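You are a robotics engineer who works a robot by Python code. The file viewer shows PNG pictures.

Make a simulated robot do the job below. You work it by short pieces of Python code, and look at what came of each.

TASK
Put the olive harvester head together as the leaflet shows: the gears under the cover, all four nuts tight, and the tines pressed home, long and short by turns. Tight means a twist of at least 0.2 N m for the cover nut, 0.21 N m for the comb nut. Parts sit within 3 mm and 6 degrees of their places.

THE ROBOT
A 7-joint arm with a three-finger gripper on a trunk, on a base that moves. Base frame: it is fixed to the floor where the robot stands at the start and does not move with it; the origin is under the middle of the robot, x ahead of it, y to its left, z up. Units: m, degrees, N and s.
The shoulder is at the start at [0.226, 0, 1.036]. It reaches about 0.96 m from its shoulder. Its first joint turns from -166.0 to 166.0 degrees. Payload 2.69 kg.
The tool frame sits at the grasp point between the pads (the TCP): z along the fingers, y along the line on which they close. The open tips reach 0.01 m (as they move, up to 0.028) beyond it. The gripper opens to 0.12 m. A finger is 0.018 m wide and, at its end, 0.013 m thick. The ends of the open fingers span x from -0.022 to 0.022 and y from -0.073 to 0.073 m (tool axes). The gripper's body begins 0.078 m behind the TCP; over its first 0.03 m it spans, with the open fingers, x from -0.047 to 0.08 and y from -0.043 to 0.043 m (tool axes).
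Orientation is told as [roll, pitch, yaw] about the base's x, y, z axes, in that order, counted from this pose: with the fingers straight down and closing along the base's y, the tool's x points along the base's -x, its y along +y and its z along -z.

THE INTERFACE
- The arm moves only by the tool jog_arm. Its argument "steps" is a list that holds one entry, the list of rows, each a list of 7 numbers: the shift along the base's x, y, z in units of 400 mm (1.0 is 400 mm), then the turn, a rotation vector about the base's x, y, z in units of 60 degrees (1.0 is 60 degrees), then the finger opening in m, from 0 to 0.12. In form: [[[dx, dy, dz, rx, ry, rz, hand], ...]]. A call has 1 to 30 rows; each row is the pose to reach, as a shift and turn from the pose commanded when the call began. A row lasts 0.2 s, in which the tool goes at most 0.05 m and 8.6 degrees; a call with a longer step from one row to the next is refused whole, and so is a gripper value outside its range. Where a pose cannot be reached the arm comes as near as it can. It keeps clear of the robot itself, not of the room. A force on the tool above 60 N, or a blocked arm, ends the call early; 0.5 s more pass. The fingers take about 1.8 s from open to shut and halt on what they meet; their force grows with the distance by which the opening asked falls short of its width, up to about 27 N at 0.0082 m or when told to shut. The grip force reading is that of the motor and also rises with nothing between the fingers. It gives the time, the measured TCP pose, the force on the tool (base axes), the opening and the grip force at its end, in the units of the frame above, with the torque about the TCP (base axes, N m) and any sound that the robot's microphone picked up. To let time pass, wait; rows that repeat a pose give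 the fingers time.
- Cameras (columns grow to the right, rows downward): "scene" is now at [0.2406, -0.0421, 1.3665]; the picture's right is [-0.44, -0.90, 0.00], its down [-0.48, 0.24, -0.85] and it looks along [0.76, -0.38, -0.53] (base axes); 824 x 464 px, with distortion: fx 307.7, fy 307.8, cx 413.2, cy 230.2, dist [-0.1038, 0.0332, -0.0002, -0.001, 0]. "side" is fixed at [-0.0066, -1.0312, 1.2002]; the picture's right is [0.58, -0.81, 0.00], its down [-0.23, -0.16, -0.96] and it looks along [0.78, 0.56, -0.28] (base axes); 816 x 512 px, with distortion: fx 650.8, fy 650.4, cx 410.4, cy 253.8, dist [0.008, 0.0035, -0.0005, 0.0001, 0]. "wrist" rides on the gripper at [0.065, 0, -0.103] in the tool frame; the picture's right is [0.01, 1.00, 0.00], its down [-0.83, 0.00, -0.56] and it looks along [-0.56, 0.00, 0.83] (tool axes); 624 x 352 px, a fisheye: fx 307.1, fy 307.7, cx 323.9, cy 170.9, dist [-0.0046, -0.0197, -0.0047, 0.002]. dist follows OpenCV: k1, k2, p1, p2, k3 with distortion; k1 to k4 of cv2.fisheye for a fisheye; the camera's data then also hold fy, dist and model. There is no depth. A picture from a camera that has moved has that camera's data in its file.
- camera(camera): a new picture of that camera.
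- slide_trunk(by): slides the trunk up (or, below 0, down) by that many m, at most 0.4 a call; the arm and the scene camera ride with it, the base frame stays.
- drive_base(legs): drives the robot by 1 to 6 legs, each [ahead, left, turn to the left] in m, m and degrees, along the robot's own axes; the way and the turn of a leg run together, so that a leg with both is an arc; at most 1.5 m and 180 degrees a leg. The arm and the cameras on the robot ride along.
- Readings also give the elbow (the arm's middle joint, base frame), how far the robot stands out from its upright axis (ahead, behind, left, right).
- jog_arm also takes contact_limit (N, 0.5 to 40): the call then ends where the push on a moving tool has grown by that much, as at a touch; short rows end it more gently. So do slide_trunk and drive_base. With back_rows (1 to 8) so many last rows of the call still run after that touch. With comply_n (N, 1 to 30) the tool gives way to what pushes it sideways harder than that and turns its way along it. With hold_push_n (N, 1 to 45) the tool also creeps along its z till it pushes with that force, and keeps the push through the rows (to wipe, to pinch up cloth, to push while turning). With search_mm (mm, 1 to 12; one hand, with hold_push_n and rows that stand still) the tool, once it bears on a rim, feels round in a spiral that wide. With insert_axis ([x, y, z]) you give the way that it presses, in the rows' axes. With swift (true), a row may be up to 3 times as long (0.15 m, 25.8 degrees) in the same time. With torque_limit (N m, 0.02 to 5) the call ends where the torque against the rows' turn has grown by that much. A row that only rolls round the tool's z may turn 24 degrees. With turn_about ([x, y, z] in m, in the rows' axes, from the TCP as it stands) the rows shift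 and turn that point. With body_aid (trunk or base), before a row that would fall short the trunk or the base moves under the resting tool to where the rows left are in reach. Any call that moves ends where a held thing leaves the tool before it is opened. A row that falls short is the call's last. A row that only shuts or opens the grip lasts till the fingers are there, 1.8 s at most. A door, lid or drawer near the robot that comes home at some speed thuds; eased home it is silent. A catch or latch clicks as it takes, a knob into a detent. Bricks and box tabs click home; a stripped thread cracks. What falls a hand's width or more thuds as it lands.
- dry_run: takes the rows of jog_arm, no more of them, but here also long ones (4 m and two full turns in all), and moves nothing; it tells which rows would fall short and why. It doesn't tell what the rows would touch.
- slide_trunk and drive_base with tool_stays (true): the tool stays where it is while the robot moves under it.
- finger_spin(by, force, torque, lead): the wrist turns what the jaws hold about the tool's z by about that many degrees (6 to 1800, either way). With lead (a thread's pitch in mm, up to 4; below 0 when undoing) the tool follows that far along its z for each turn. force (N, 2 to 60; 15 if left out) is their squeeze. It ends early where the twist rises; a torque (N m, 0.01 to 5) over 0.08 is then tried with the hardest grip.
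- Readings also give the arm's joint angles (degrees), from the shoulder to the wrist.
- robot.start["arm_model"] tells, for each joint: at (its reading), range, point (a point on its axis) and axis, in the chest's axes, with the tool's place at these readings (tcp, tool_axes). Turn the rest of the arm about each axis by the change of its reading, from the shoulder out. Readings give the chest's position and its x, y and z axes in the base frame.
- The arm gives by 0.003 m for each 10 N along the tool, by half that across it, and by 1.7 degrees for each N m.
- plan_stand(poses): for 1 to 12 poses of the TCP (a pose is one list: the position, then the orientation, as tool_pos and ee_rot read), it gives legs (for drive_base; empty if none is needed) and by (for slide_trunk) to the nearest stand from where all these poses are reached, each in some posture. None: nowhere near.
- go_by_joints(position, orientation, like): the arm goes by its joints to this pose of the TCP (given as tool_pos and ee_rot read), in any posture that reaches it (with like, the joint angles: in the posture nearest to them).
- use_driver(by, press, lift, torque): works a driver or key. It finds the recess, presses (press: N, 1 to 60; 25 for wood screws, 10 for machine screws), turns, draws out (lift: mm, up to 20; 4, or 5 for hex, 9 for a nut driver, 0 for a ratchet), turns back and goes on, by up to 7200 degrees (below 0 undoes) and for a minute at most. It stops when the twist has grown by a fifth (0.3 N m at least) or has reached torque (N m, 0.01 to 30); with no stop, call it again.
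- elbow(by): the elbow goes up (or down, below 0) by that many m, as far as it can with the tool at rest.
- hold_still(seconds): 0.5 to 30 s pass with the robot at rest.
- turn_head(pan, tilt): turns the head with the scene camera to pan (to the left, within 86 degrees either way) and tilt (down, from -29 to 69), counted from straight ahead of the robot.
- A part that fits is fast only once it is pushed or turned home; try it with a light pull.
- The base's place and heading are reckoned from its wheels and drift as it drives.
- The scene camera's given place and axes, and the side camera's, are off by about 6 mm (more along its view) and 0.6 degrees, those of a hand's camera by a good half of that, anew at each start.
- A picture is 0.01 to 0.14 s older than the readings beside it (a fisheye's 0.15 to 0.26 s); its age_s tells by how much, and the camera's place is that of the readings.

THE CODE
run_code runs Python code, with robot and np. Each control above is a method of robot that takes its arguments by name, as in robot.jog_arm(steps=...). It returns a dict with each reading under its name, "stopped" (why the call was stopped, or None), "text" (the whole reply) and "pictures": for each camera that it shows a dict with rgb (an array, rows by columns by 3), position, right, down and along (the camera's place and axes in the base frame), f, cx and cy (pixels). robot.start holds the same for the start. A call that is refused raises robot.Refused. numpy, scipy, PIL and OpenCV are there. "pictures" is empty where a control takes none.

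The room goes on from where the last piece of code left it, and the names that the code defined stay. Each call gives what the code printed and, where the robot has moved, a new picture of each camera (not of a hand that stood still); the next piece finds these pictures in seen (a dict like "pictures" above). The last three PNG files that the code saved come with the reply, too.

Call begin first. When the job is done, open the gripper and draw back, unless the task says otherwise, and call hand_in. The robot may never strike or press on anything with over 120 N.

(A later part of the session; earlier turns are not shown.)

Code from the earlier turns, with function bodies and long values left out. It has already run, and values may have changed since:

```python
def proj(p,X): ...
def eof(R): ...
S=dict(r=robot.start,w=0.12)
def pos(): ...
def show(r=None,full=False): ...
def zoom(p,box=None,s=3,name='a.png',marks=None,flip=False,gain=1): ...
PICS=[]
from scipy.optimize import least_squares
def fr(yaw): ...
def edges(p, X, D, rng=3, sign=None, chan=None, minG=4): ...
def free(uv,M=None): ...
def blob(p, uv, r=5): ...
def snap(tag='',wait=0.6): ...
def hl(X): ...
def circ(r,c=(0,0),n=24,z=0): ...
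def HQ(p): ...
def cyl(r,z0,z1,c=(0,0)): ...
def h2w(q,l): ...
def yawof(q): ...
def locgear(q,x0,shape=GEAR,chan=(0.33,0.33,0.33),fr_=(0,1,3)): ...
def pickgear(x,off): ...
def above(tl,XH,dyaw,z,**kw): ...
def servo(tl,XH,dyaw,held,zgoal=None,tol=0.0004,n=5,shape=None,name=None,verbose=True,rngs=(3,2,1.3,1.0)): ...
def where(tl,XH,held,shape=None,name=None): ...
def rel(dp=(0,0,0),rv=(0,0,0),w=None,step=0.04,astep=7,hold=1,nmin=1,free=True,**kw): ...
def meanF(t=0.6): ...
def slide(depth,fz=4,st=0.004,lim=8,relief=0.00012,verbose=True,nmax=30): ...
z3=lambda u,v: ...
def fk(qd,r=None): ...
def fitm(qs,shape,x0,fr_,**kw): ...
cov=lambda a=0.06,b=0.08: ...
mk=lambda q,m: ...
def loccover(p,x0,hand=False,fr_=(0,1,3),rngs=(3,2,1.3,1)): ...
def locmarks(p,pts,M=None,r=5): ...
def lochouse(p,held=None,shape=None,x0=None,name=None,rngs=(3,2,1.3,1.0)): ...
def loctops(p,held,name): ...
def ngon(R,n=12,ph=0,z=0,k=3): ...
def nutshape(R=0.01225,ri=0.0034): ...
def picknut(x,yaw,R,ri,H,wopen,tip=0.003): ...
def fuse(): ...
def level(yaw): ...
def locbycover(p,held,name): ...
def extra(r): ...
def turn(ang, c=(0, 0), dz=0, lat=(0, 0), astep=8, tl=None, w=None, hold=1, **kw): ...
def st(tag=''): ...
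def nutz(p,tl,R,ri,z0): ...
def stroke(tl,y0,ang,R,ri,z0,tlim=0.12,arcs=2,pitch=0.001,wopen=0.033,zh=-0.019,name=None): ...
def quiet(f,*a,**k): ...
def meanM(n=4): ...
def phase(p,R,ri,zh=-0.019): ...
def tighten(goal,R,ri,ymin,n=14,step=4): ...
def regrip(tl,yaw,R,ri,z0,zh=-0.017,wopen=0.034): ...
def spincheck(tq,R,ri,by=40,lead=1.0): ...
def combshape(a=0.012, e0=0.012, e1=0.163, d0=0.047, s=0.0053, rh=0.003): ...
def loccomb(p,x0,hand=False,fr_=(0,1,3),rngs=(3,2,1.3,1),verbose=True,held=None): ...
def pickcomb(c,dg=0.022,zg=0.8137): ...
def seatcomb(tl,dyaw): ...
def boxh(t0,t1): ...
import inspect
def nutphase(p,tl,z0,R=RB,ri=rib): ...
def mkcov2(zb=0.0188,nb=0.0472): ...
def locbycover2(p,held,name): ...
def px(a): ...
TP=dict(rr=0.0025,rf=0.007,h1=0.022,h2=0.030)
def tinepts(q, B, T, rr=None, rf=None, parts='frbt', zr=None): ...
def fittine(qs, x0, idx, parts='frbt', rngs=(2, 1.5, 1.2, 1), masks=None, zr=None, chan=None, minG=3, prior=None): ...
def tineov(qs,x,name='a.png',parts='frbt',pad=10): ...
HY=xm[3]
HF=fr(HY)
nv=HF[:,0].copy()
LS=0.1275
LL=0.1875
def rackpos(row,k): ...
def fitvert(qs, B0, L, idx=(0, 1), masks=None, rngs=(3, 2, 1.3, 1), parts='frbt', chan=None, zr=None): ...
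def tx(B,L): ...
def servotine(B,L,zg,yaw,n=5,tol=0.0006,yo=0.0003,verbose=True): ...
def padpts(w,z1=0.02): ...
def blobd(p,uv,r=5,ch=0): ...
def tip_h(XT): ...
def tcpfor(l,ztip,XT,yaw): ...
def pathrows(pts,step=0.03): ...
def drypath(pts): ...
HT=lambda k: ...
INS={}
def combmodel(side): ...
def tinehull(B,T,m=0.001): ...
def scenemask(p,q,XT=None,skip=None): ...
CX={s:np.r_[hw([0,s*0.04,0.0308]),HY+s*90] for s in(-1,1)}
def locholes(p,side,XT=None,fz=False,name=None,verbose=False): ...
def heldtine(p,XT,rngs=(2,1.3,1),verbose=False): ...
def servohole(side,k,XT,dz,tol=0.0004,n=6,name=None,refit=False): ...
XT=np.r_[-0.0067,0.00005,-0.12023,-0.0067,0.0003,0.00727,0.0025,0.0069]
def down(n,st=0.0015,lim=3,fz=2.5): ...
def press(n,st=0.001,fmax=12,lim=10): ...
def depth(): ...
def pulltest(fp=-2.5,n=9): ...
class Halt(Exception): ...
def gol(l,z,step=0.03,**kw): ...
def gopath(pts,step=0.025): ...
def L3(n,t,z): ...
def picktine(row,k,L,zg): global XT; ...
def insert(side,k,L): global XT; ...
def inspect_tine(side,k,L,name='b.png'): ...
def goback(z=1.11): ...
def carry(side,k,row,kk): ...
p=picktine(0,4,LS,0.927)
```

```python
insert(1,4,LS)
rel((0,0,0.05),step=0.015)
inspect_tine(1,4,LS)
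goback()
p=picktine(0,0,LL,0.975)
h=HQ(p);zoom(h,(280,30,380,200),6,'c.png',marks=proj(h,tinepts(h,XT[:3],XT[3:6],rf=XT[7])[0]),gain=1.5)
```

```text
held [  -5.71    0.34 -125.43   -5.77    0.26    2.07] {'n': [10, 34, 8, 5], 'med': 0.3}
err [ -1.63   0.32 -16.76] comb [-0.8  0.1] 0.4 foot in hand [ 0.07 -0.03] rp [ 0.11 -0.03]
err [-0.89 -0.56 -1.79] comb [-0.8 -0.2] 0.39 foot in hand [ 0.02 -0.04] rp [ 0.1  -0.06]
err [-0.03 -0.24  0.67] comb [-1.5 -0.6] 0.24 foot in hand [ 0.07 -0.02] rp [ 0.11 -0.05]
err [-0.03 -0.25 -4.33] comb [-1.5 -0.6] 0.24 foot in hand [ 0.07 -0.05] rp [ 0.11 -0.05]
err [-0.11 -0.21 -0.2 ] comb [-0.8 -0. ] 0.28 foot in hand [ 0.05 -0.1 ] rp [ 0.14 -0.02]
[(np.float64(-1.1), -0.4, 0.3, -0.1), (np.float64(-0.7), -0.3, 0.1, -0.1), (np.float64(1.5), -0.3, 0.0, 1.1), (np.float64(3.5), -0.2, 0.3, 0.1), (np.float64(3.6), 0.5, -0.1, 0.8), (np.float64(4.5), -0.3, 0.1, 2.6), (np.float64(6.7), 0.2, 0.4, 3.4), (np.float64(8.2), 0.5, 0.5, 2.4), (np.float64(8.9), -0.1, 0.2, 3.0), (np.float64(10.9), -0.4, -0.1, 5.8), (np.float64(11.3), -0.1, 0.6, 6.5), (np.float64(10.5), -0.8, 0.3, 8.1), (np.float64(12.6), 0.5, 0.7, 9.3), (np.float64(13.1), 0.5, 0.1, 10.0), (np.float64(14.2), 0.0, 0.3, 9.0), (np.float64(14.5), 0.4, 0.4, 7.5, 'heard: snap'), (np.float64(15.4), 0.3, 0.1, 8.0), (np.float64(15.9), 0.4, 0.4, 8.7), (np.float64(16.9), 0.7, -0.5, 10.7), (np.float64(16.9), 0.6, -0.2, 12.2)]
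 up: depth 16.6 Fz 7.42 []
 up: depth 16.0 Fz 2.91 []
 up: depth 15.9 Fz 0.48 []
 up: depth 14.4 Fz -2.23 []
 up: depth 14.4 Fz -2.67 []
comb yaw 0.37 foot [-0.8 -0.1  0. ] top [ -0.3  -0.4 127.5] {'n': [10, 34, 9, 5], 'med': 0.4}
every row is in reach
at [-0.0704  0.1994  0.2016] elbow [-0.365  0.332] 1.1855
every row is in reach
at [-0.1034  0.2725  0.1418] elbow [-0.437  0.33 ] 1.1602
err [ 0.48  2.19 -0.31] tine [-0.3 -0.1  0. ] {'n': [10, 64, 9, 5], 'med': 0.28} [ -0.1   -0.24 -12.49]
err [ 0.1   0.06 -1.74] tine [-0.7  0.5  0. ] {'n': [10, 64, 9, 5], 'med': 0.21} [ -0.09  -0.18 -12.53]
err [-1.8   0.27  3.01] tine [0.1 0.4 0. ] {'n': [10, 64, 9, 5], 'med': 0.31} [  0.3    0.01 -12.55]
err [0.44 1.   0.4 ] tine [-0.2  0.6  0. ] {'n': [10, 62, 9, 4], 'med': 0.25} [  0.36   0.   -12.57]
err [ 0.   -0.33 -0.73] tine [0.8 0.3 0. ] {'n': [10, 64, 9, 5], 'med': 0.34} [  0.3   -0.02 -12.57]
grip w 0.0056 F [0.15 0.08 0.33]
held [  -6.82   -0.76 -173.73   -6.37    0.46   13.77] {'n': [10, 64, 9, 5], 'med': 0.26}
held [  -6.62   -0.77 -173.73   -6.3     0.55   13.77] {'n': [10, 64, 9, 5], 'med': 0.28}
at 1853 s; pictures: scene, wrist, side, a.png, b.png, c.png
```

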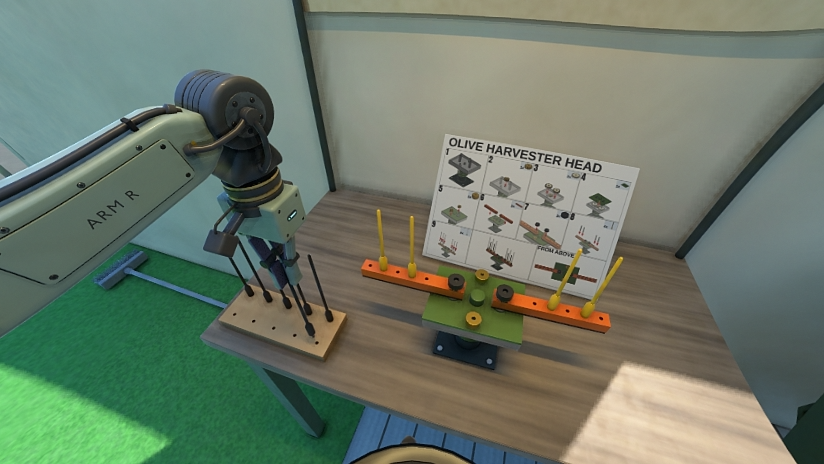

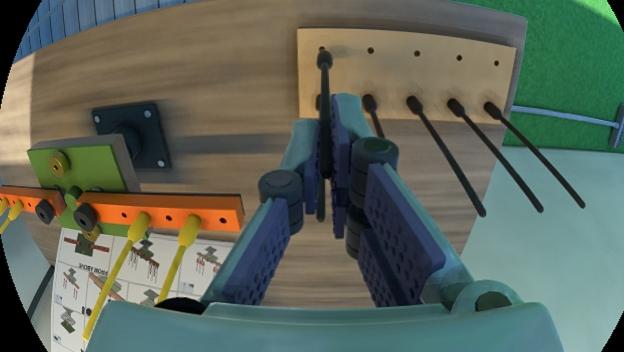

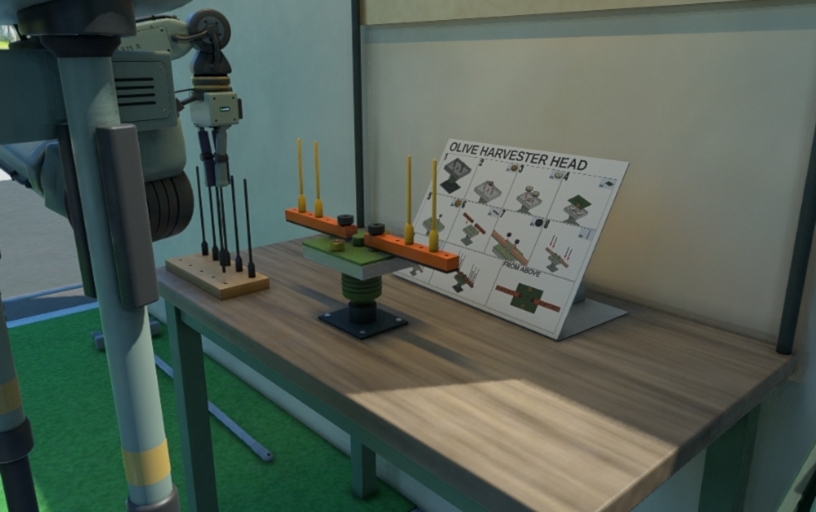

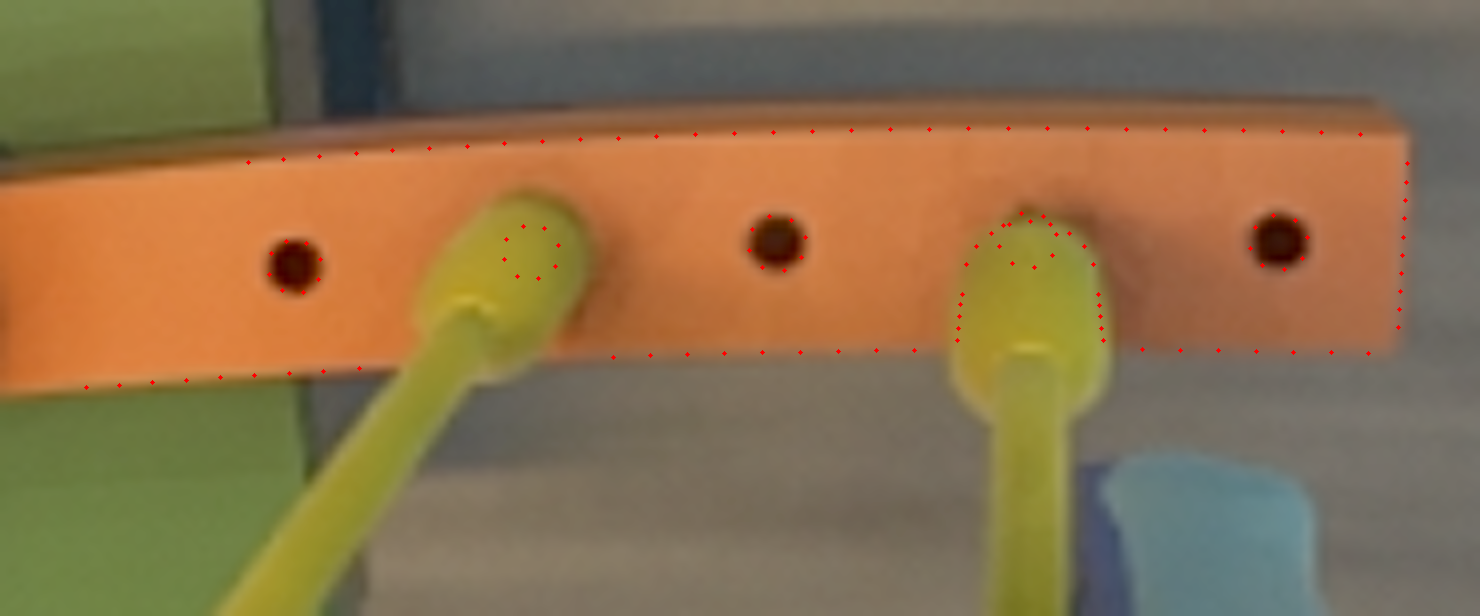

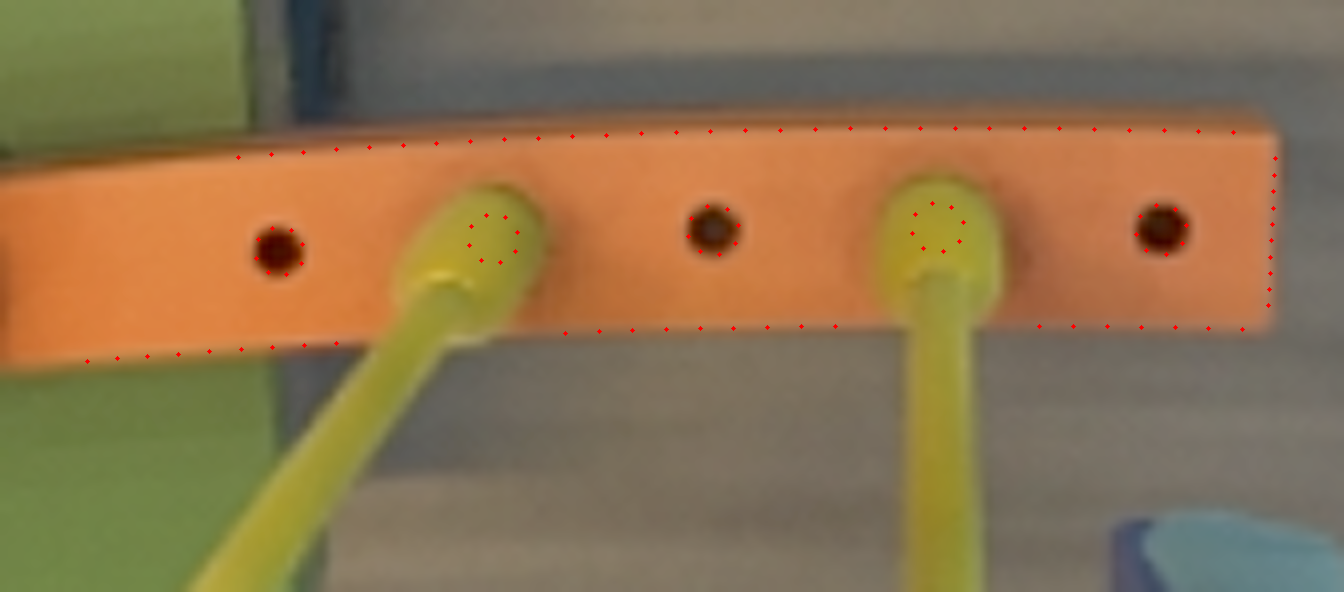

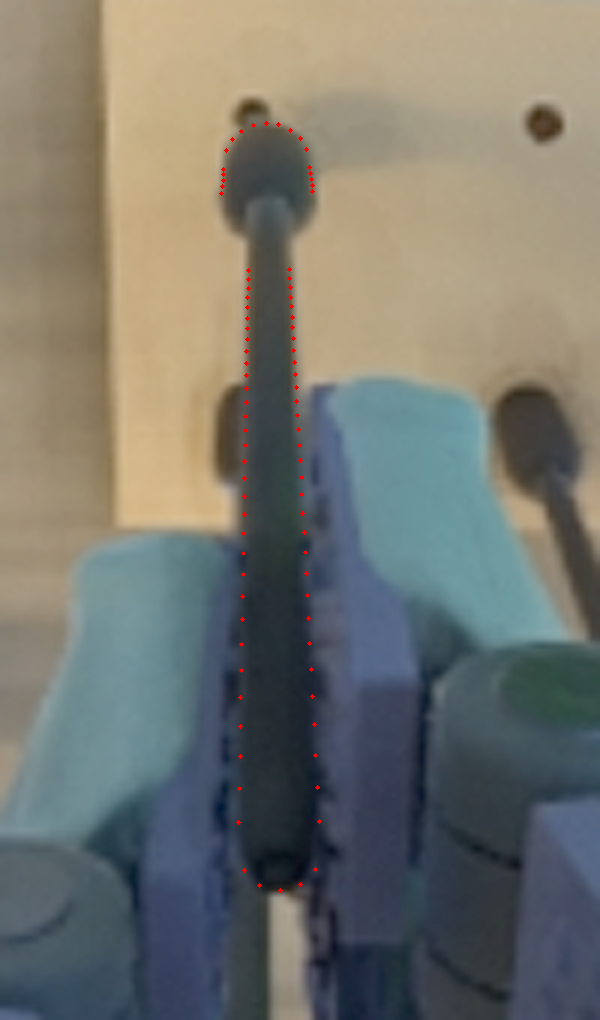

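```python
def carryL(side,k,row,kk,zt=0.956):
    t=side*(0.04+HT(k));t0=0.2743+0.05*kk
    pts=[tcpfor((-0.1,t0),0.84,XT,HY),tcpfor((-0.09,0.23),0.90,XT,HY),tcpfor((-0.07,max(t,0.15)),zt,XT,HY)]
    gopath(pts)
    tt=max(t,0.15)
    while tt>t+1e-6:
        tt=max(t,tt-0.12);gopath([tcpfor((-0.07,tt),zt,XT,HY)])
        e=hl(S['r']['elbow'])
        if e[0]>-0.15 and S['r']['elbow'][2]<1.18: raise Halt('elbow low')
    gopath([tcpfor((0,t),zt,XT,HY)],step=0.012);print(S['r']['joint angles'])
carryL(-1,5,0,0)
p=snap('hole');x=heldtine(p,XT,verbose=True);y,q=locholes(p,-1,XT,verbose=True,name='c.png')
```

```text
every row is in reach
at [-0.0601  0.1497  0.2372] elbow [-0.332  0.317] 1.2141
every row is in reach
at [-0.0621  0.0294  0.2397] elbow [-0.266  0.293] 1.2385
every row is in reach
at [-0.0595 -0.0893  0.2375] elbow [-0.152  0.228] 1.2407
every row is in reach
at [-0.0623 -0.1938  0.2358] elbow [-0.08   0.138] 1.2363
every row is in reach
at [ 0.0087 -0.1954  0.2359] elbow [-0.064  0.122] 1.2258
[-10.6, 119.2, 60.3, 95.5, -124.9, -112.7, -82.7]
held [  -7.12   -0.13 -173.73   -6.21    0.46   13.77] {'n': [10, 64, 9, 5], 'med': 0.29}
edges only [ 0.88 -0.8   0.  ] 0.22 57 0.11 | with holes [ 1.06 -0.25  0.  ] 0.16 [(1, array([-0.24, -0.07])), (3, array([-0.02, -0.07]))]
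at 1863 s; pictures: scene, wrist, side, c.png
```

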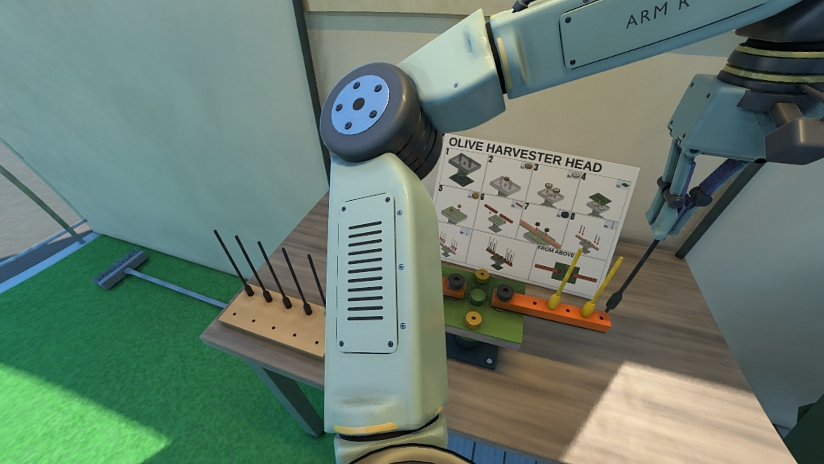

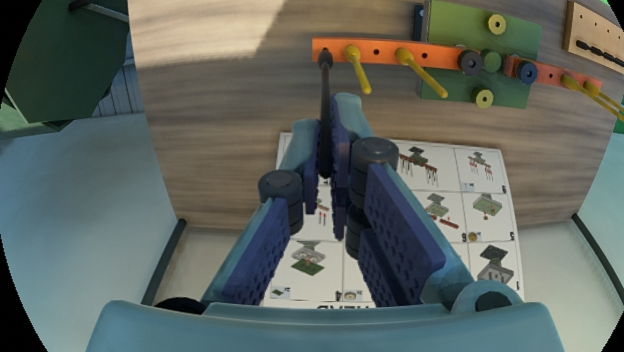

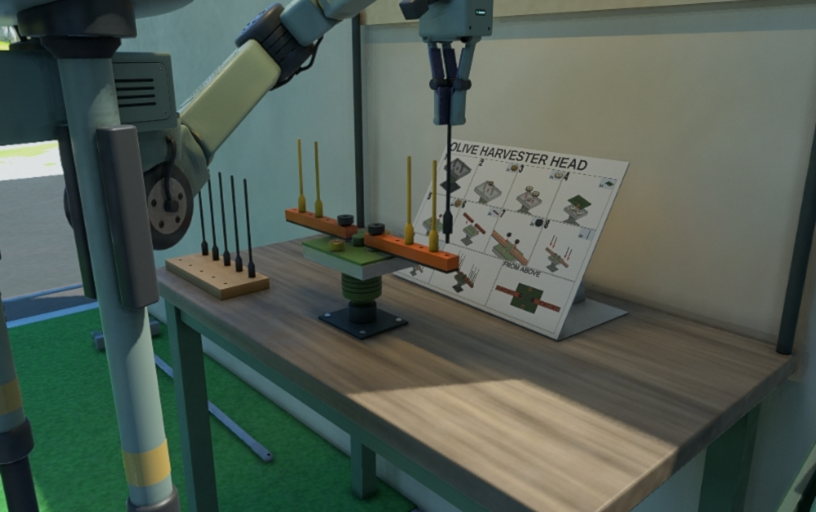

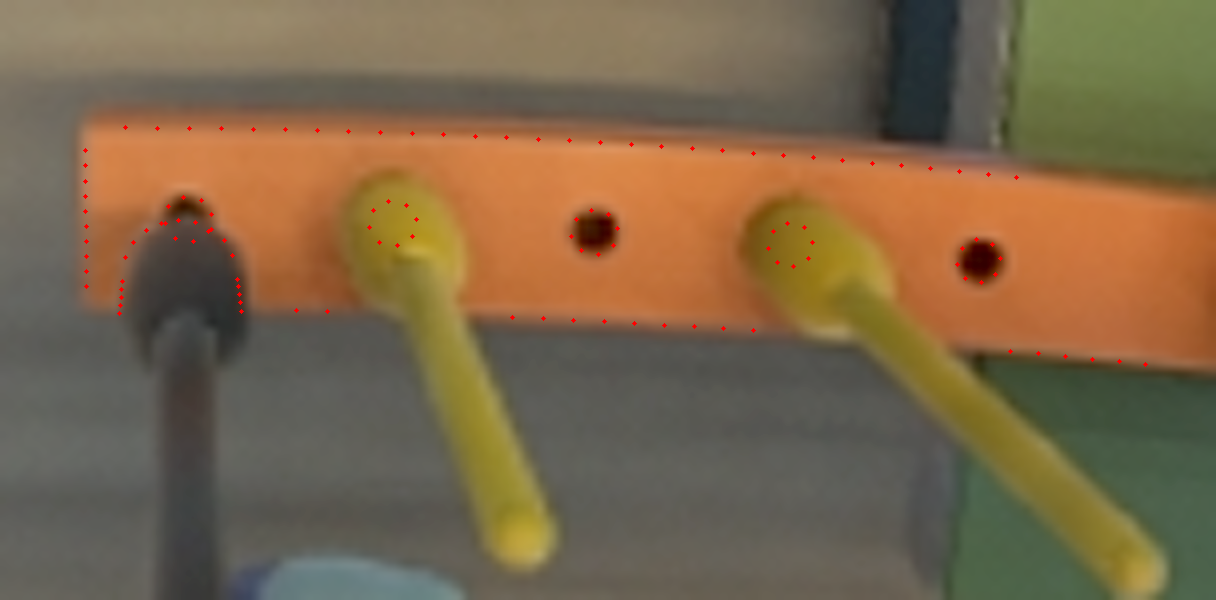

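```python
def servohole(side,k,XT,dz,tol=0.0004,n=6,name=None):
    for it in range(n):
        p=snap('hole');x=heldtine(p,XT);d=x[:2]-XT[:2]
        if XT[5]-XT[2]>0.15 and np.linalg.norm(d)<0.0015: XT[[0,1,3,4]]=0.3*XT[[0,1,3,4]]+0.7*x[[0,1,3,4]]
        y,q=locholes(p,side,XT,name=name)
        hole=y[:3]+fr(y[3])@[HT(k),0,0];e=hole+[0,0,dz]-h2w(q,tip_h(XT))
        print('err',(e@HF*1000).round(2),'comb',((y[:3]-CX[side][:3])@HF*1000).round(1)[:2],round(y[3]-CX[side][3],2),'foot',(x[:2]*1000).round(2),'rp',eof(q['R'])[:2].round(2))
        if (np.hypot(*e[:2])<tol and abs(e[2])<0.0012) or it==n-1: break
        if abs(e[2])<0.0012: e[2]=0
        if np.hypot(*e[:2])<0.0025: e[:2]*=0.65
        rel(e,step=0.005,free=False)
    return p,e
def withdraw(side,k,L):
    r=rel((0,0,0.022),step=0.01,contact_limit=4)
    inspect_tine(side,k,L)
    r=rel(-nv*0.077,step=0.012,contact_limit=4)
    if r['stopped']: show(r);raise Halt('withdraw')
insert(-1,5,LL)
withdraw(-1,5,LL)
```

```text
held [  -7.06   -0.08 -173.73   -6.25    0.37   13.77] {'n': [10, 63, 9, 5], 'med': 0.27}
err [-0.    0.48 -9.31] comb [ 1.1 -0.3] 0.16 foot [-7.03 -0.05] rp [0.1  0.13]
err [-0.   -0.84 -0.71] comb [ 0.7 -0.5] 0.24 foot [-6.78  0.05] rp [0.1  0.13]
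err [-0.65  0.48 -1.58] comb [1.3 1. ] 0.14 foot [-6.84  0.07] rp [0.1  0.16]
err [-0.65  0.46 -6.58] comb [1.3 1. ] 0.13 foot [-6.85  0.07] rp [0.1  0.16]
err [-0.55 -0.1   1.42] comb [ 0.  -1.3] 0.16 foot [-6.7   0.14] rp [0.04 0.16]
err [ 0.25  0.26 -0.08] comb [ 0.3 -0.4] 0.12 foot [-6.5   0.14] rp [0.1  0.16]
[(np.float64(-1.3), -0.1, -0.4, 0.0), (np.float64(0.5), -0.1, 0.2, -0.1), (np.float64(1.4), -0.2, -0.1, 0.2), (np.float64(3.3), -0.2, -0.2, -0.5), (np.float64(4.5), 0.2, -0.2, 1.8), (np.float64(5.8), -0.0, -0.1, 3.0), (np.float64(7.3), 0.3, 0.2, 3.4), (np.float64(8.2), -0.1, 0.3, 2.6), (np.float64(9.1), -0.5, -0.4, 3.0), (np.float64(10.6), 0.2, -0.7, 4.7), (np.float64(11.0), 0.6, 0.2, 5.0), (np.float64(10.3), -0.0, -0.2, 6.4), (np.float64(10.5), 0.1, -0.1, 7.1), (np.float64(11.4), -0.1, -0.2, 9.7), (np.float64(12.5), 0.5, -0.1, 10.0), (np.float64(12.6), -0.4, 0.0, 11.2), (np.float64(14.0), 0.6, -0.1, 8.6, 'heard: snap'), (np.float64(14.0), 0.4, -0.1, 8.7), (np.float64(16.4), 0.1, -0.1, 10.0), (np.float64(16.4), 0.2, -0.3, 9.9), (np.float64(17.6), 0.1, -0.6, 13.8)]
 up: depth 16.3 Fz 7.72 []
 up: depth 16.1 Fz 1.45 []
 up: depth 14.9 Fz -0.22 []
 up: depth 14.6 Fz -2.22 []
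 up: depth 14.7 Fz -3.13 []
comb yaw -0.04 foot [-0.1  0.1  0. ] top [  0.8   0.5 187.5] {'n': [10, 64, 9, 5], 'med': 0.1}
at 1900 s; pictures: scene, wrist, side, a.png, b.png
```

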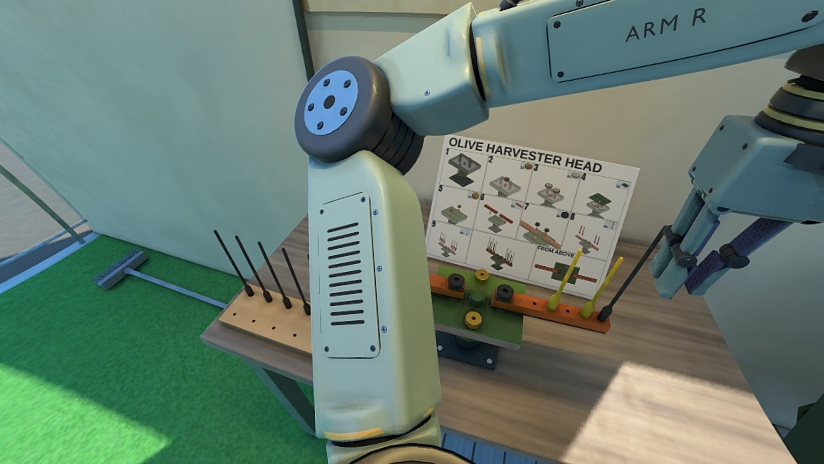

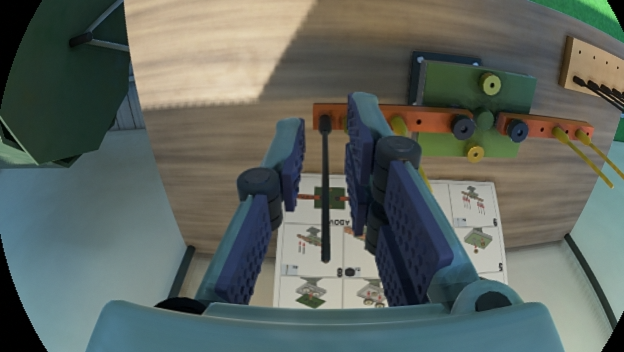

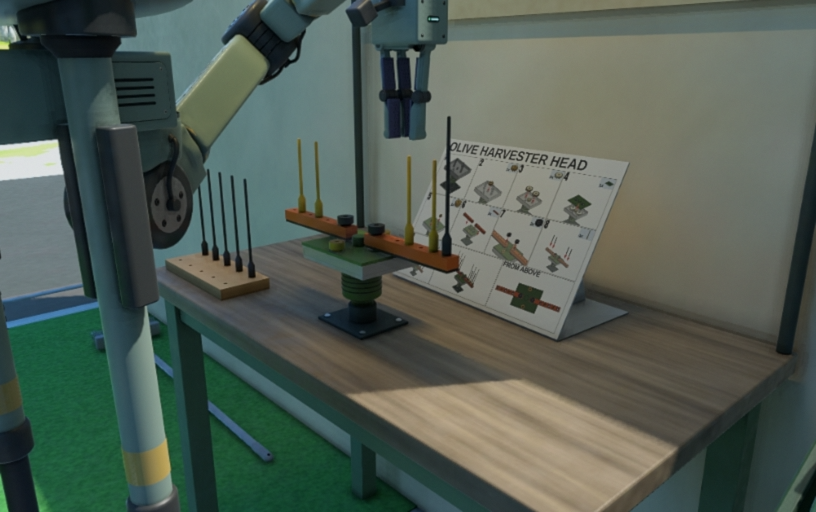

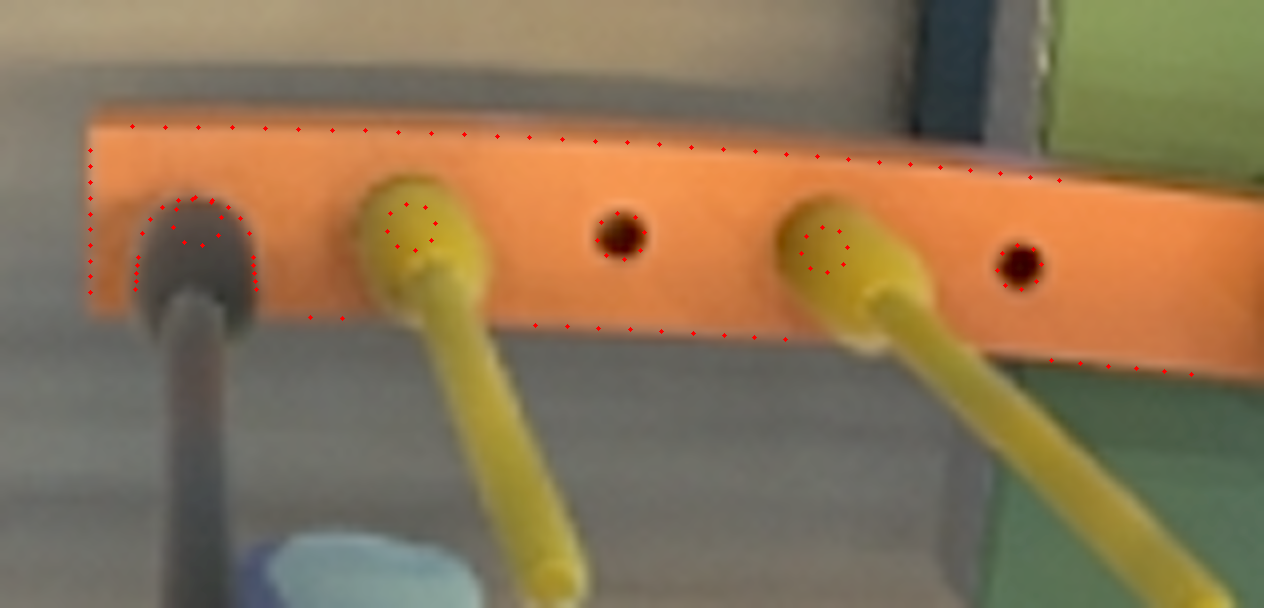

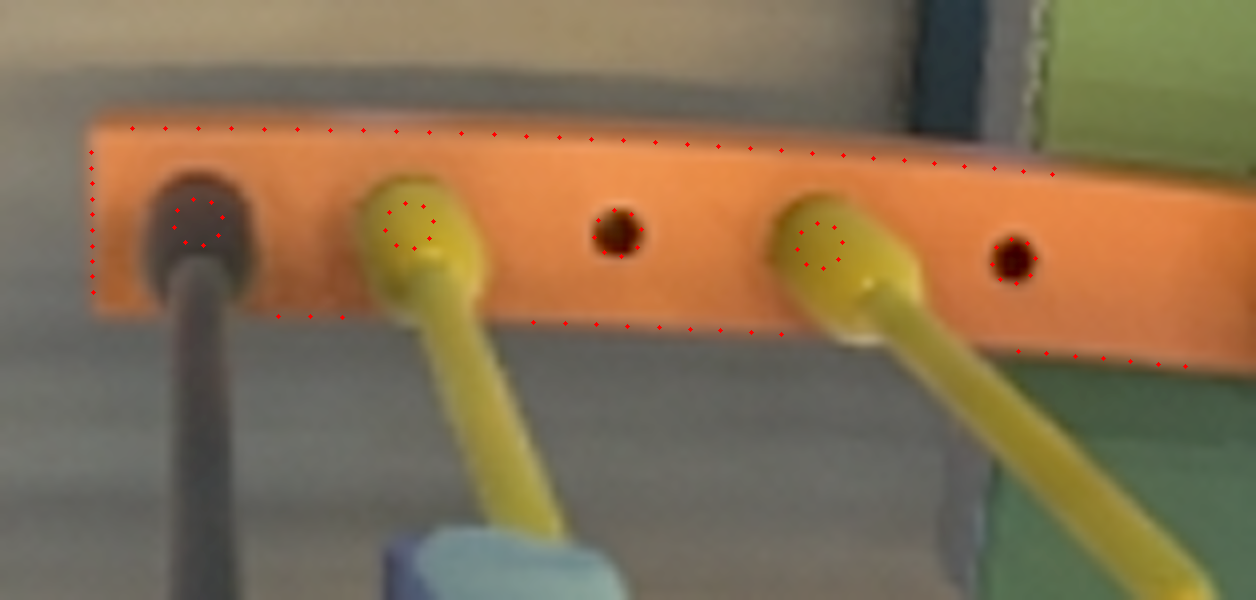

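```python
def goback(z=1.12):
    l=hl(pos());gopath([L3(-0.07,l[1],pos()[2]),L3(-0.07,max(l[1],0.15),pos()[2]),L3(-0.07,0.235,z)],step=0.03)
goback()
p=picktine(1,0,LL,0.975)
carryL(-1,3,1,0)
insert(-1,3,LL)
withdraw(-1,3,LL)
```

```text
every row is in reach
at [-0.0692  0.2339  0.2105] elbow [-0.373  0.334] 1.1814
every row is in reach
at [-0.0488  0.2746  0.1398] elbow [-0.379  0.341] 1.1552
err [0.19 1.47 0.74] tine [ 0.6 -0.5  0. ] {'n': [10, 64, 9, 5], 'med': 0.2} [  0.05  -0.15 -12.52]
err [-0.31  0.13  0.31] tine [0.4 0.1 0. ] {'n': [10, 64, 9, 5], 'med': 0.17} [  0.01  -0.13 -12.49]
err [0.23 0.83 0.03] tine [0.3 0.3 0. ] {'n': [10, 62, 9, 5], 'med': 0.23} [  0.09  -0.11 -12.58]
err [-0.91 -0.78  1.12] tine [-0.6  0.3  0. ] {'n': [10, 64, 9, 5], 'med': 0.21} [  0.09  -0.12 -12.54]
err [-0.33  0.58  1.13] tine [-0.  -0.1  0. ] {'n': [10, 64, 9, 5], 'med': 0.22} [  0.07  -0.11 -12.57]
err [ 0.39 -0.42  0.38] tine [-0.2 -0.1  0. ] {'n': [10, 64, 9, 5], 'med': 0.23} [  0.09  -0.11 -12.53]
grip w 0.0056 F [-0.12 -0.19 -0.11]
held [  -6.45   -0.47 -172.62   -6.1     0.41   14.88] {'n': [10, 64, 9, 5], 'med': 0.25}
held [  -6.55   -0.37 -172.62   -6.14    0.41   14.88] {'n': [10, 64, 8, 5], 'med': 0.28}
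every row is in reach
at [-0.0656  0.1474  0.2344] elbow [-0.339  0.32 ] 1.2112
every row is in reach
at [-0.0628  0.0282  0.2323] elbow [-0.266  0.292] 1.2327
every row is in reach
at [-0.0649 -0.0923  0.2341] elbow [-0.155  0.231] 1.239
every row is in reach
at [-0.0652 -0.1424  0.2357] elbow [-0.102  0.186] 1.2332
every row is in reach
at [ 0.0082 -0.143   0.2349] elbow [-0.085  0.169] 1.2201
[-19.8, 118.2, 57.2, 99.9, -126.5, -112.6, -78.6]
held [  -6.08   -0.2  -172.62   -6.03    0.38   14.88] {'n': [10, 62, 9, 5], 'med': 0.25}
err [-0.85  2.77 -8.7 ] comb [1.2 0.3] -0.26 foot [-6.48 -0.09] rp [-0.32 -0.06]
err [ 0.45 -0.95  0.55] comb [0.6 0.2] -0.02 foot [-6.66 -0.  ] rp [-0.3  -0.11]
err [-0.24 -1.12  0.29] comb [0.1 1. ] 0.02 foot [-6.94 -0.06] rp [-0.29 -0.07]
err [-0.12 -1.18 -4.71] comb [0.1 0.9] 0.04 foot [-6.99 -0.01] rp [-0.29 -0.07]
err [0.05 0.48 0.25] comb [0.4 0.2] -0.08 foot [-6.38  0.04] rp [-0.31 -0.07]
[(np.float64(-1.5), 0.4, 0.7, -0.2), (np.float64(-0.7), 0.2, -0.2, -0.3), (np.float64(1.6), -0.8, 0.0, 0.3), (np.float64(2.3), 0.5, -0.5, -0.3), (np.float64(4.0), 0.1, -0.0, 1.6), (np.float64(5.3), 0.2, 0.2, 3.1), (np.float64(7.0), -0.1, -0.2, 3.3), (np.float64(8.4), -0.0, -0.1, 2.6), (np.float64(9.0), 0.2, 0.5, 4.3), (np.float64(10.2), 0.5, 0.0, 6.0), (np.float64(10.3), 0.6, 0.2, 6.0), (np.float64(10.5), 0.3, 0.5, 7.8), (np.float64(12.1), -0.5, -0.1, 8.7), (np.float64(12.4), -0.4, 0.1, 9.5), (np.float64(11.1), -0.2, -0.3, 11.1), (np.float64(13.3), 0.3, -0.1, 9.0), (np.float64(13.6), -0.1, -0.0, 9.2, 'heard: snap'), (np.float64(16.2), 0.5, 0.0, 9.6), (np.float64(16.3), -0.7, 0.1, 12.1)]
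 up: depth 15.5 Fz 7.08 []
 up: depth 16.0 Fz 0.72 []
 up: depth 15.7 Fz -2.36 []
 up: depth 15.7 Fz -2.6 []
comb yaw -0.01 foot [-0.3 -0.   0. ] top [ -0.1   1.5 187.5] {'n': [10, 64, 9, 3], 'med': 0.11}
at 1967 s; pictures: scene, wrist, side, a.png, b.png
```

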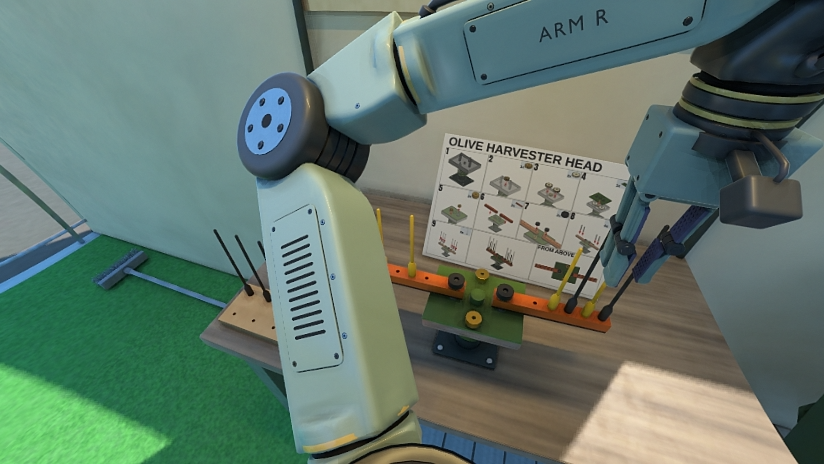

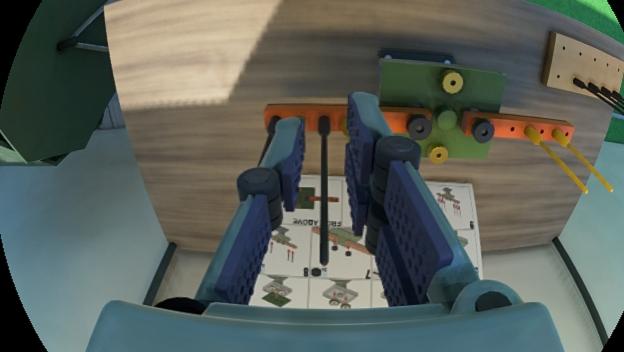

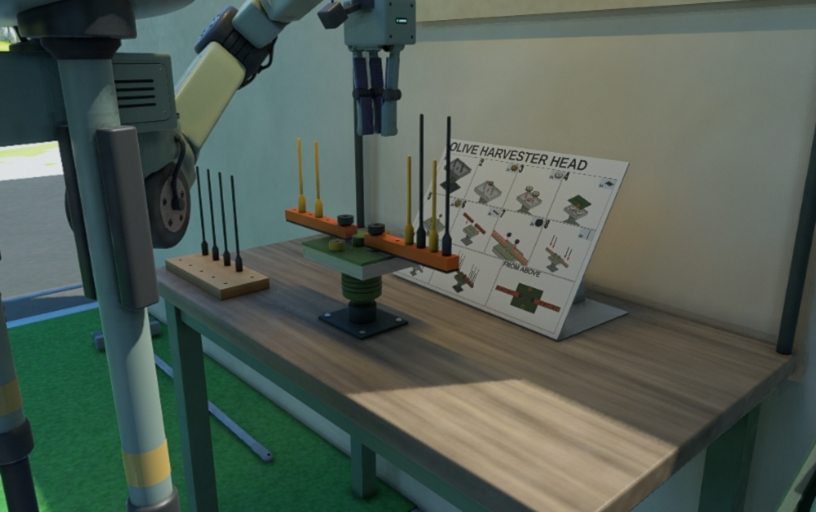

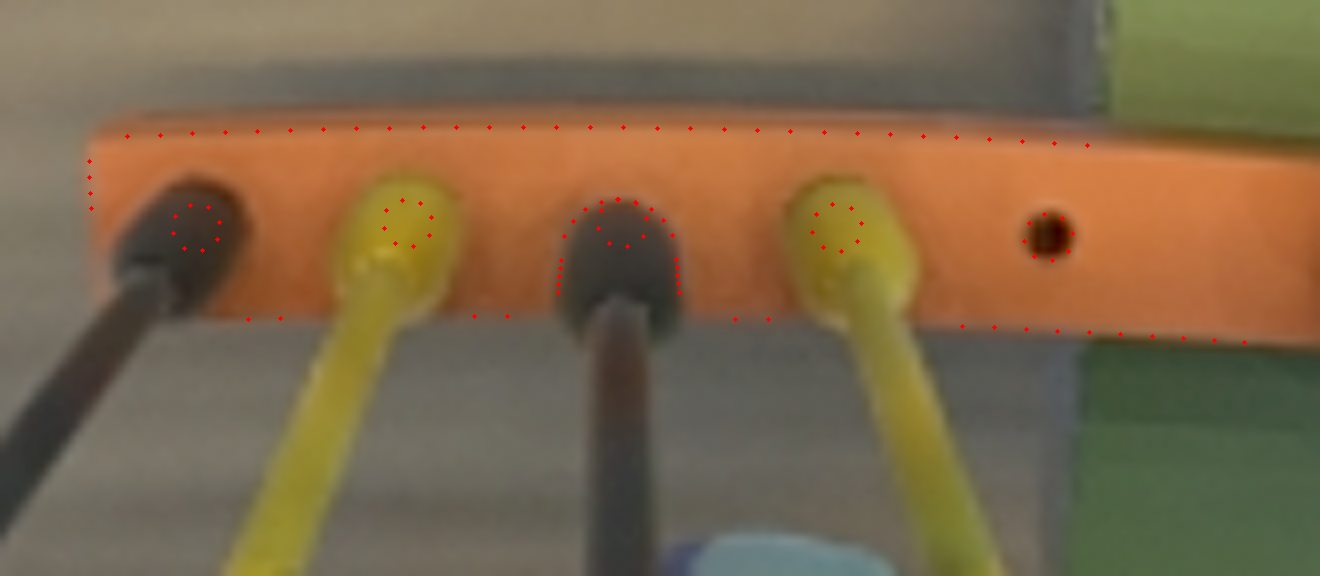

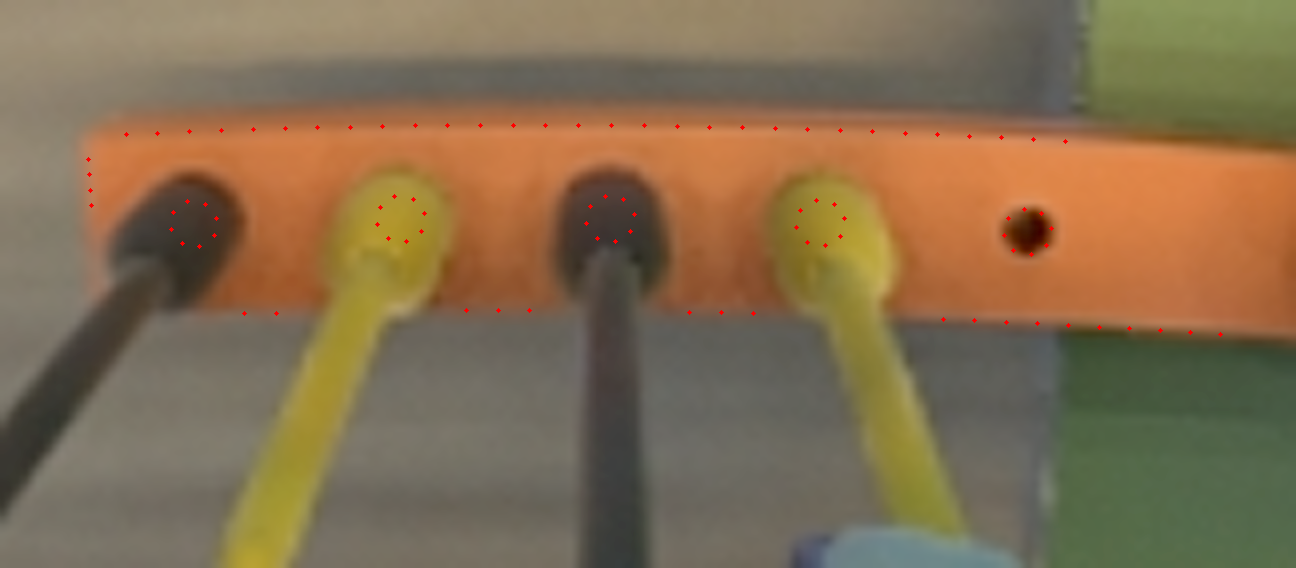

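```python
locholes0=locholes
def locholes(p,side,XT=None,fz=False,name=None,verbose=False):
    y0,q=locholes0(p,side,XT,fz,None,verbose)
    M=scenemask(p,q,XT);sh=combmodel(side)[0]
    obs=[]
    for k in range(1,6):
        if (side,k) in INS: continue
        c=y0[:3]+fr(y0[3])@[HT(k),0,0];uv=proj(q,c)
        if not free(proj(q,c+circ(0.0036,n=8)[0]),M).all(): continue
        m=blob(q,uv,r=5)
        if m is not None and np.linalg.norm(m-uv)<3: obs.append((k,m))
    def model(y):
        F=fr(y[3]);X=[sh[0]@F.T+y[:3]];D=[sh[1]@F.T];W=[np.full(len(sh[0]),0.35)]
        for (s,k),L in INS.items():
            if s!=side: continue
            B=y[:3]+F@[HT(k),0,0];a,b,_=tinepts(q,B,B+[0,0,L],rf=0.0069 if L==LS else 0.0065,parts='f' if L==LS else 'fb')
            X.append(a);D.append(b);W.append(np.full(len(a),0.3 if L==LS else 0.5))
        return np.vstack(X),np.vstack(D),np.concatenate(W)
    y=y0.copy();n0=len(sh[0])
    for rng in (2,1.2):
        X,D,W=model(y);m_,n_,ok=edges(q,X,D,rng,None,None,3);ok[:n0]&=free(m_[:n0],M)
        def f(v):
            z=y.copy();z[[0,1,3]]=v
            r=[(W*((proj(q,model(z)[0])-m_)*n_).sum(1))[ok]]
            for k,m in obs: r.append(2*(proj(q,z[:3]+fr(z[3])@[HT(k),0,0])-m))
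            return np.concatenate(r)
        s=least_squares(f,y[[0,1,3]],loss='soft_l1',f_scale=0.3,x_scale=[.001,.001,1]);y[[0,1,3]]=s.x
    if verbose: print('with feet: shift',((y[:3]-y0[:3])@HF*1000).round(2),round(y[3]-y0[3],2),[k for k,m in obs])
    if name:
        X=np.vstack([model(y)[0][ok]]+[y[:3]+fr(y[3])@[HT(k),0,0]+circ(0.003,n=8)[0] for k in range(1,6) if (side,k) not in INS])
        mk=proj(q,X);uv=mk.copy()
        if XT is not None: h=HQ(p);mk=np.vstack([mk,proj(h,tinepts(h,XT[:3],XT[3:6],parts='fb')[0])])
        zoom(q,(uv[:,0].min()-10,uv[:,1].min()-15,uv[:,0].max()+10,uv[:,1].max()+30),8,name,marks=mk,gain=1.3)
    return y,q
pp=[p_ for p_ in PICS if p_['tag']=='rel'][-1];locholes(pp,-1,None,verbose=True)
goback()
p=picktine(1,1,LL,0.975)
carryL(-1,1,1,1,zt=0.958)
p=snap('hole');x=heldtine(p,XT,verbose=True);y,q=locholes(p,-1,XT,verbose=True,name='c.png')
```

```text
edges only [0.04 0.35 0.  ] 0.11 52 0.1 | with holes [0.32 0.77 0.  ] -0.01 [(1, array([-0.04, -0.17]))]
with feet: shift [ 0.1  -0.01  0.  ] -0.12 [1]
every row is in reach
at [-0.0698  0.2323  0.2122] elbow [-0.375  0.331] 1.1847
every row is in reach
at [-0.0487  0.3242  0.1423] elbow [-0.389  0.336] 1.1634
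err [ 1.22 -0.38 -0.53] tine [-0.1  0.   0. ] {'n': [10, 64, 9, 5], 'med': 0.12} [  0.11   0.07 -12.74]
err [ 1.25 -0.28 -0.53] tine [-0.1  0.1  0. ] {'n': [10, 64, 9, 5], 'med': 0.12} [  0.11   0.07 -12.75]
err [ 0.44  0.97 -2.16] tine [0.7 0.3 0. ] {'n': [10, 62, 9, 4], 'med': 0.25} [  0.12   0.04 -12.78]
err [-0.77 -0.24  1.06] tine [0.7 0.9 0. ] {'n': [10, 64, 9, 5], 'med': 0.23} [  0.12   0.06 -12.74]
err [ 0.43 -0.87  1.25] tine [-0.1  0.2  0. ] {'n': [10, 64, 9, 5], 'med': 0.16} [  0.15   0.05 -12.72]
err [0.08 0.08 1.27] tine [-0.5  0.9  0. ] {'n': [10, 64, 9, 5], 'med': 0.18} [  0.13   0.07 -12.76]
grip w 0.0056 F [0.21 0.05 0.31]
held [  -5.96   -0.11 -171.73   -5.77    0.3    15.77] {'n': [10, 64, 9, 5], 'med': 0.25}
held [  -8.47   -0.02 -171.73   -5.76    0.27   15.77] {'n': [10, 64, 8, 5], 'med': 0.21}
every row is in reach
at [-0.0624  0.15    0.2389] elbow [-0.337  0.32 ] 1.2148
every row is in reach
at [-0.0625  0.0293  0.2357] elbow [-0.266  0.292] 1.2371
every row is in reach
at [-0.0615 -0.0889  0.2367] elbow [-0.154  0.228] 1.2387
every row is in reach
at [ 0.0069 -0.0901  0.2356] elbow [-0.129  0.21 ] 1.231
[-31.0, 120.6, 56.6, 102.2, -129.8, -111.0, -70.5]
held [  -9.82   -0.09 -171.73   -5.7     0.37   15.77] {'n': [10, 60, 9, 5], 'med': 0.28}
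edges only [-0.4  0.6  0. ] 0.05 42 0.13 | with holes [-0.41  0.6   0.  ] 0.06 []
with feet: shift [-0.17  0.05  0.  ] 0.15 []
at 1998 s; pictures: scene, wrist, side, c.png
```

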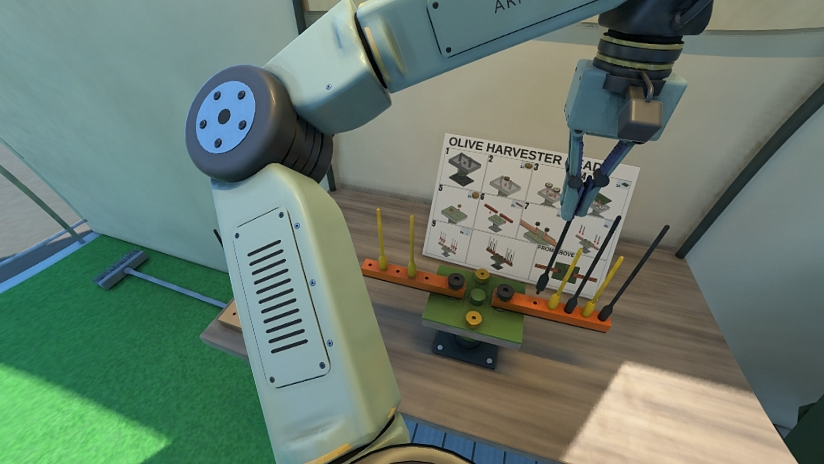

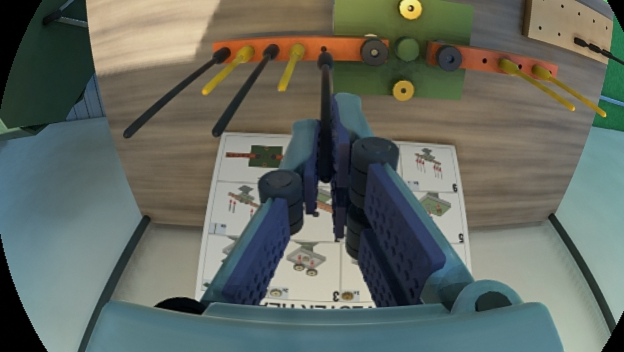

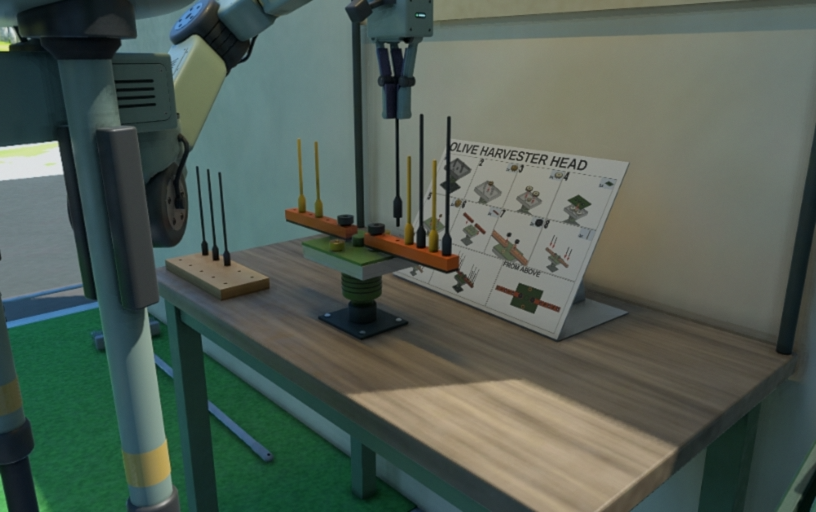

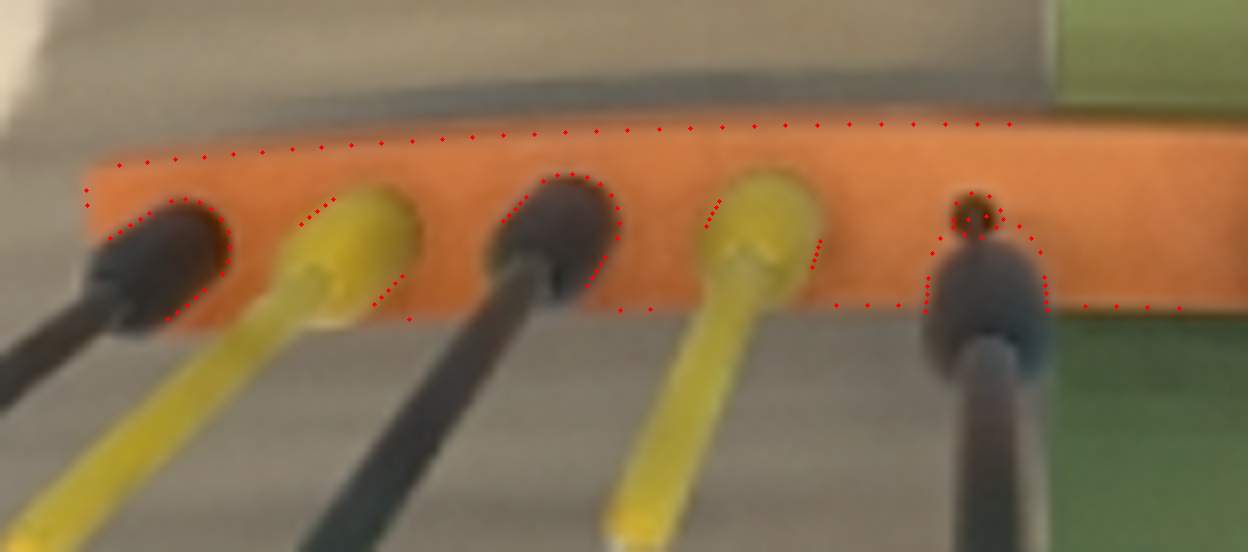

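```python
src=inspect.getsource(tinepts).replace("np.radians(np.linspace(-70,70,9))","np.radians(TP['ang'])")
TP['ang']=np.linspace(-70,70,9);exec(src,globals())
def heldtine(p,XT,rngs=(2,1.3,1),verbose=False):
    TP['ang']=np.array([-68,-58,-48,-38,38,48,58,68.])
    try: x,i=fittine([HQ(p)],XT,(0,1,3,4),rngs=rngs)
    finally: TP['ang']=np.linspace(-70,70,9)
    if verbose: print('held',(x[:6]*1000).round(2),i)
    return x
XT[0]=-0.00596
for pp in [p_ for p_ in PICS if p_['tag']=='tine'][-2:]+[p]: x=heldtine(pp,XT,verbose=True)
y,q=locholes(p,-1,x,name='c.png')
```

```text
held [  -6.05   -0.09 -171.73   -5.77    0.29   15.77] {'n': [10, 64, 8, 5], 'med': 0.25}
held [  -5.78   -0.02 -171.73   -5.78    0.28   15.77] {'n': [10, 63, 8, 5], 'med': 0.25}
held [  -5.66   -0.07 -171.73   -5.72    0.33   15.77] {'n': [10, 59, 8, 5], 'med': 0.25}
at 1998 s; pictures: c.png
```

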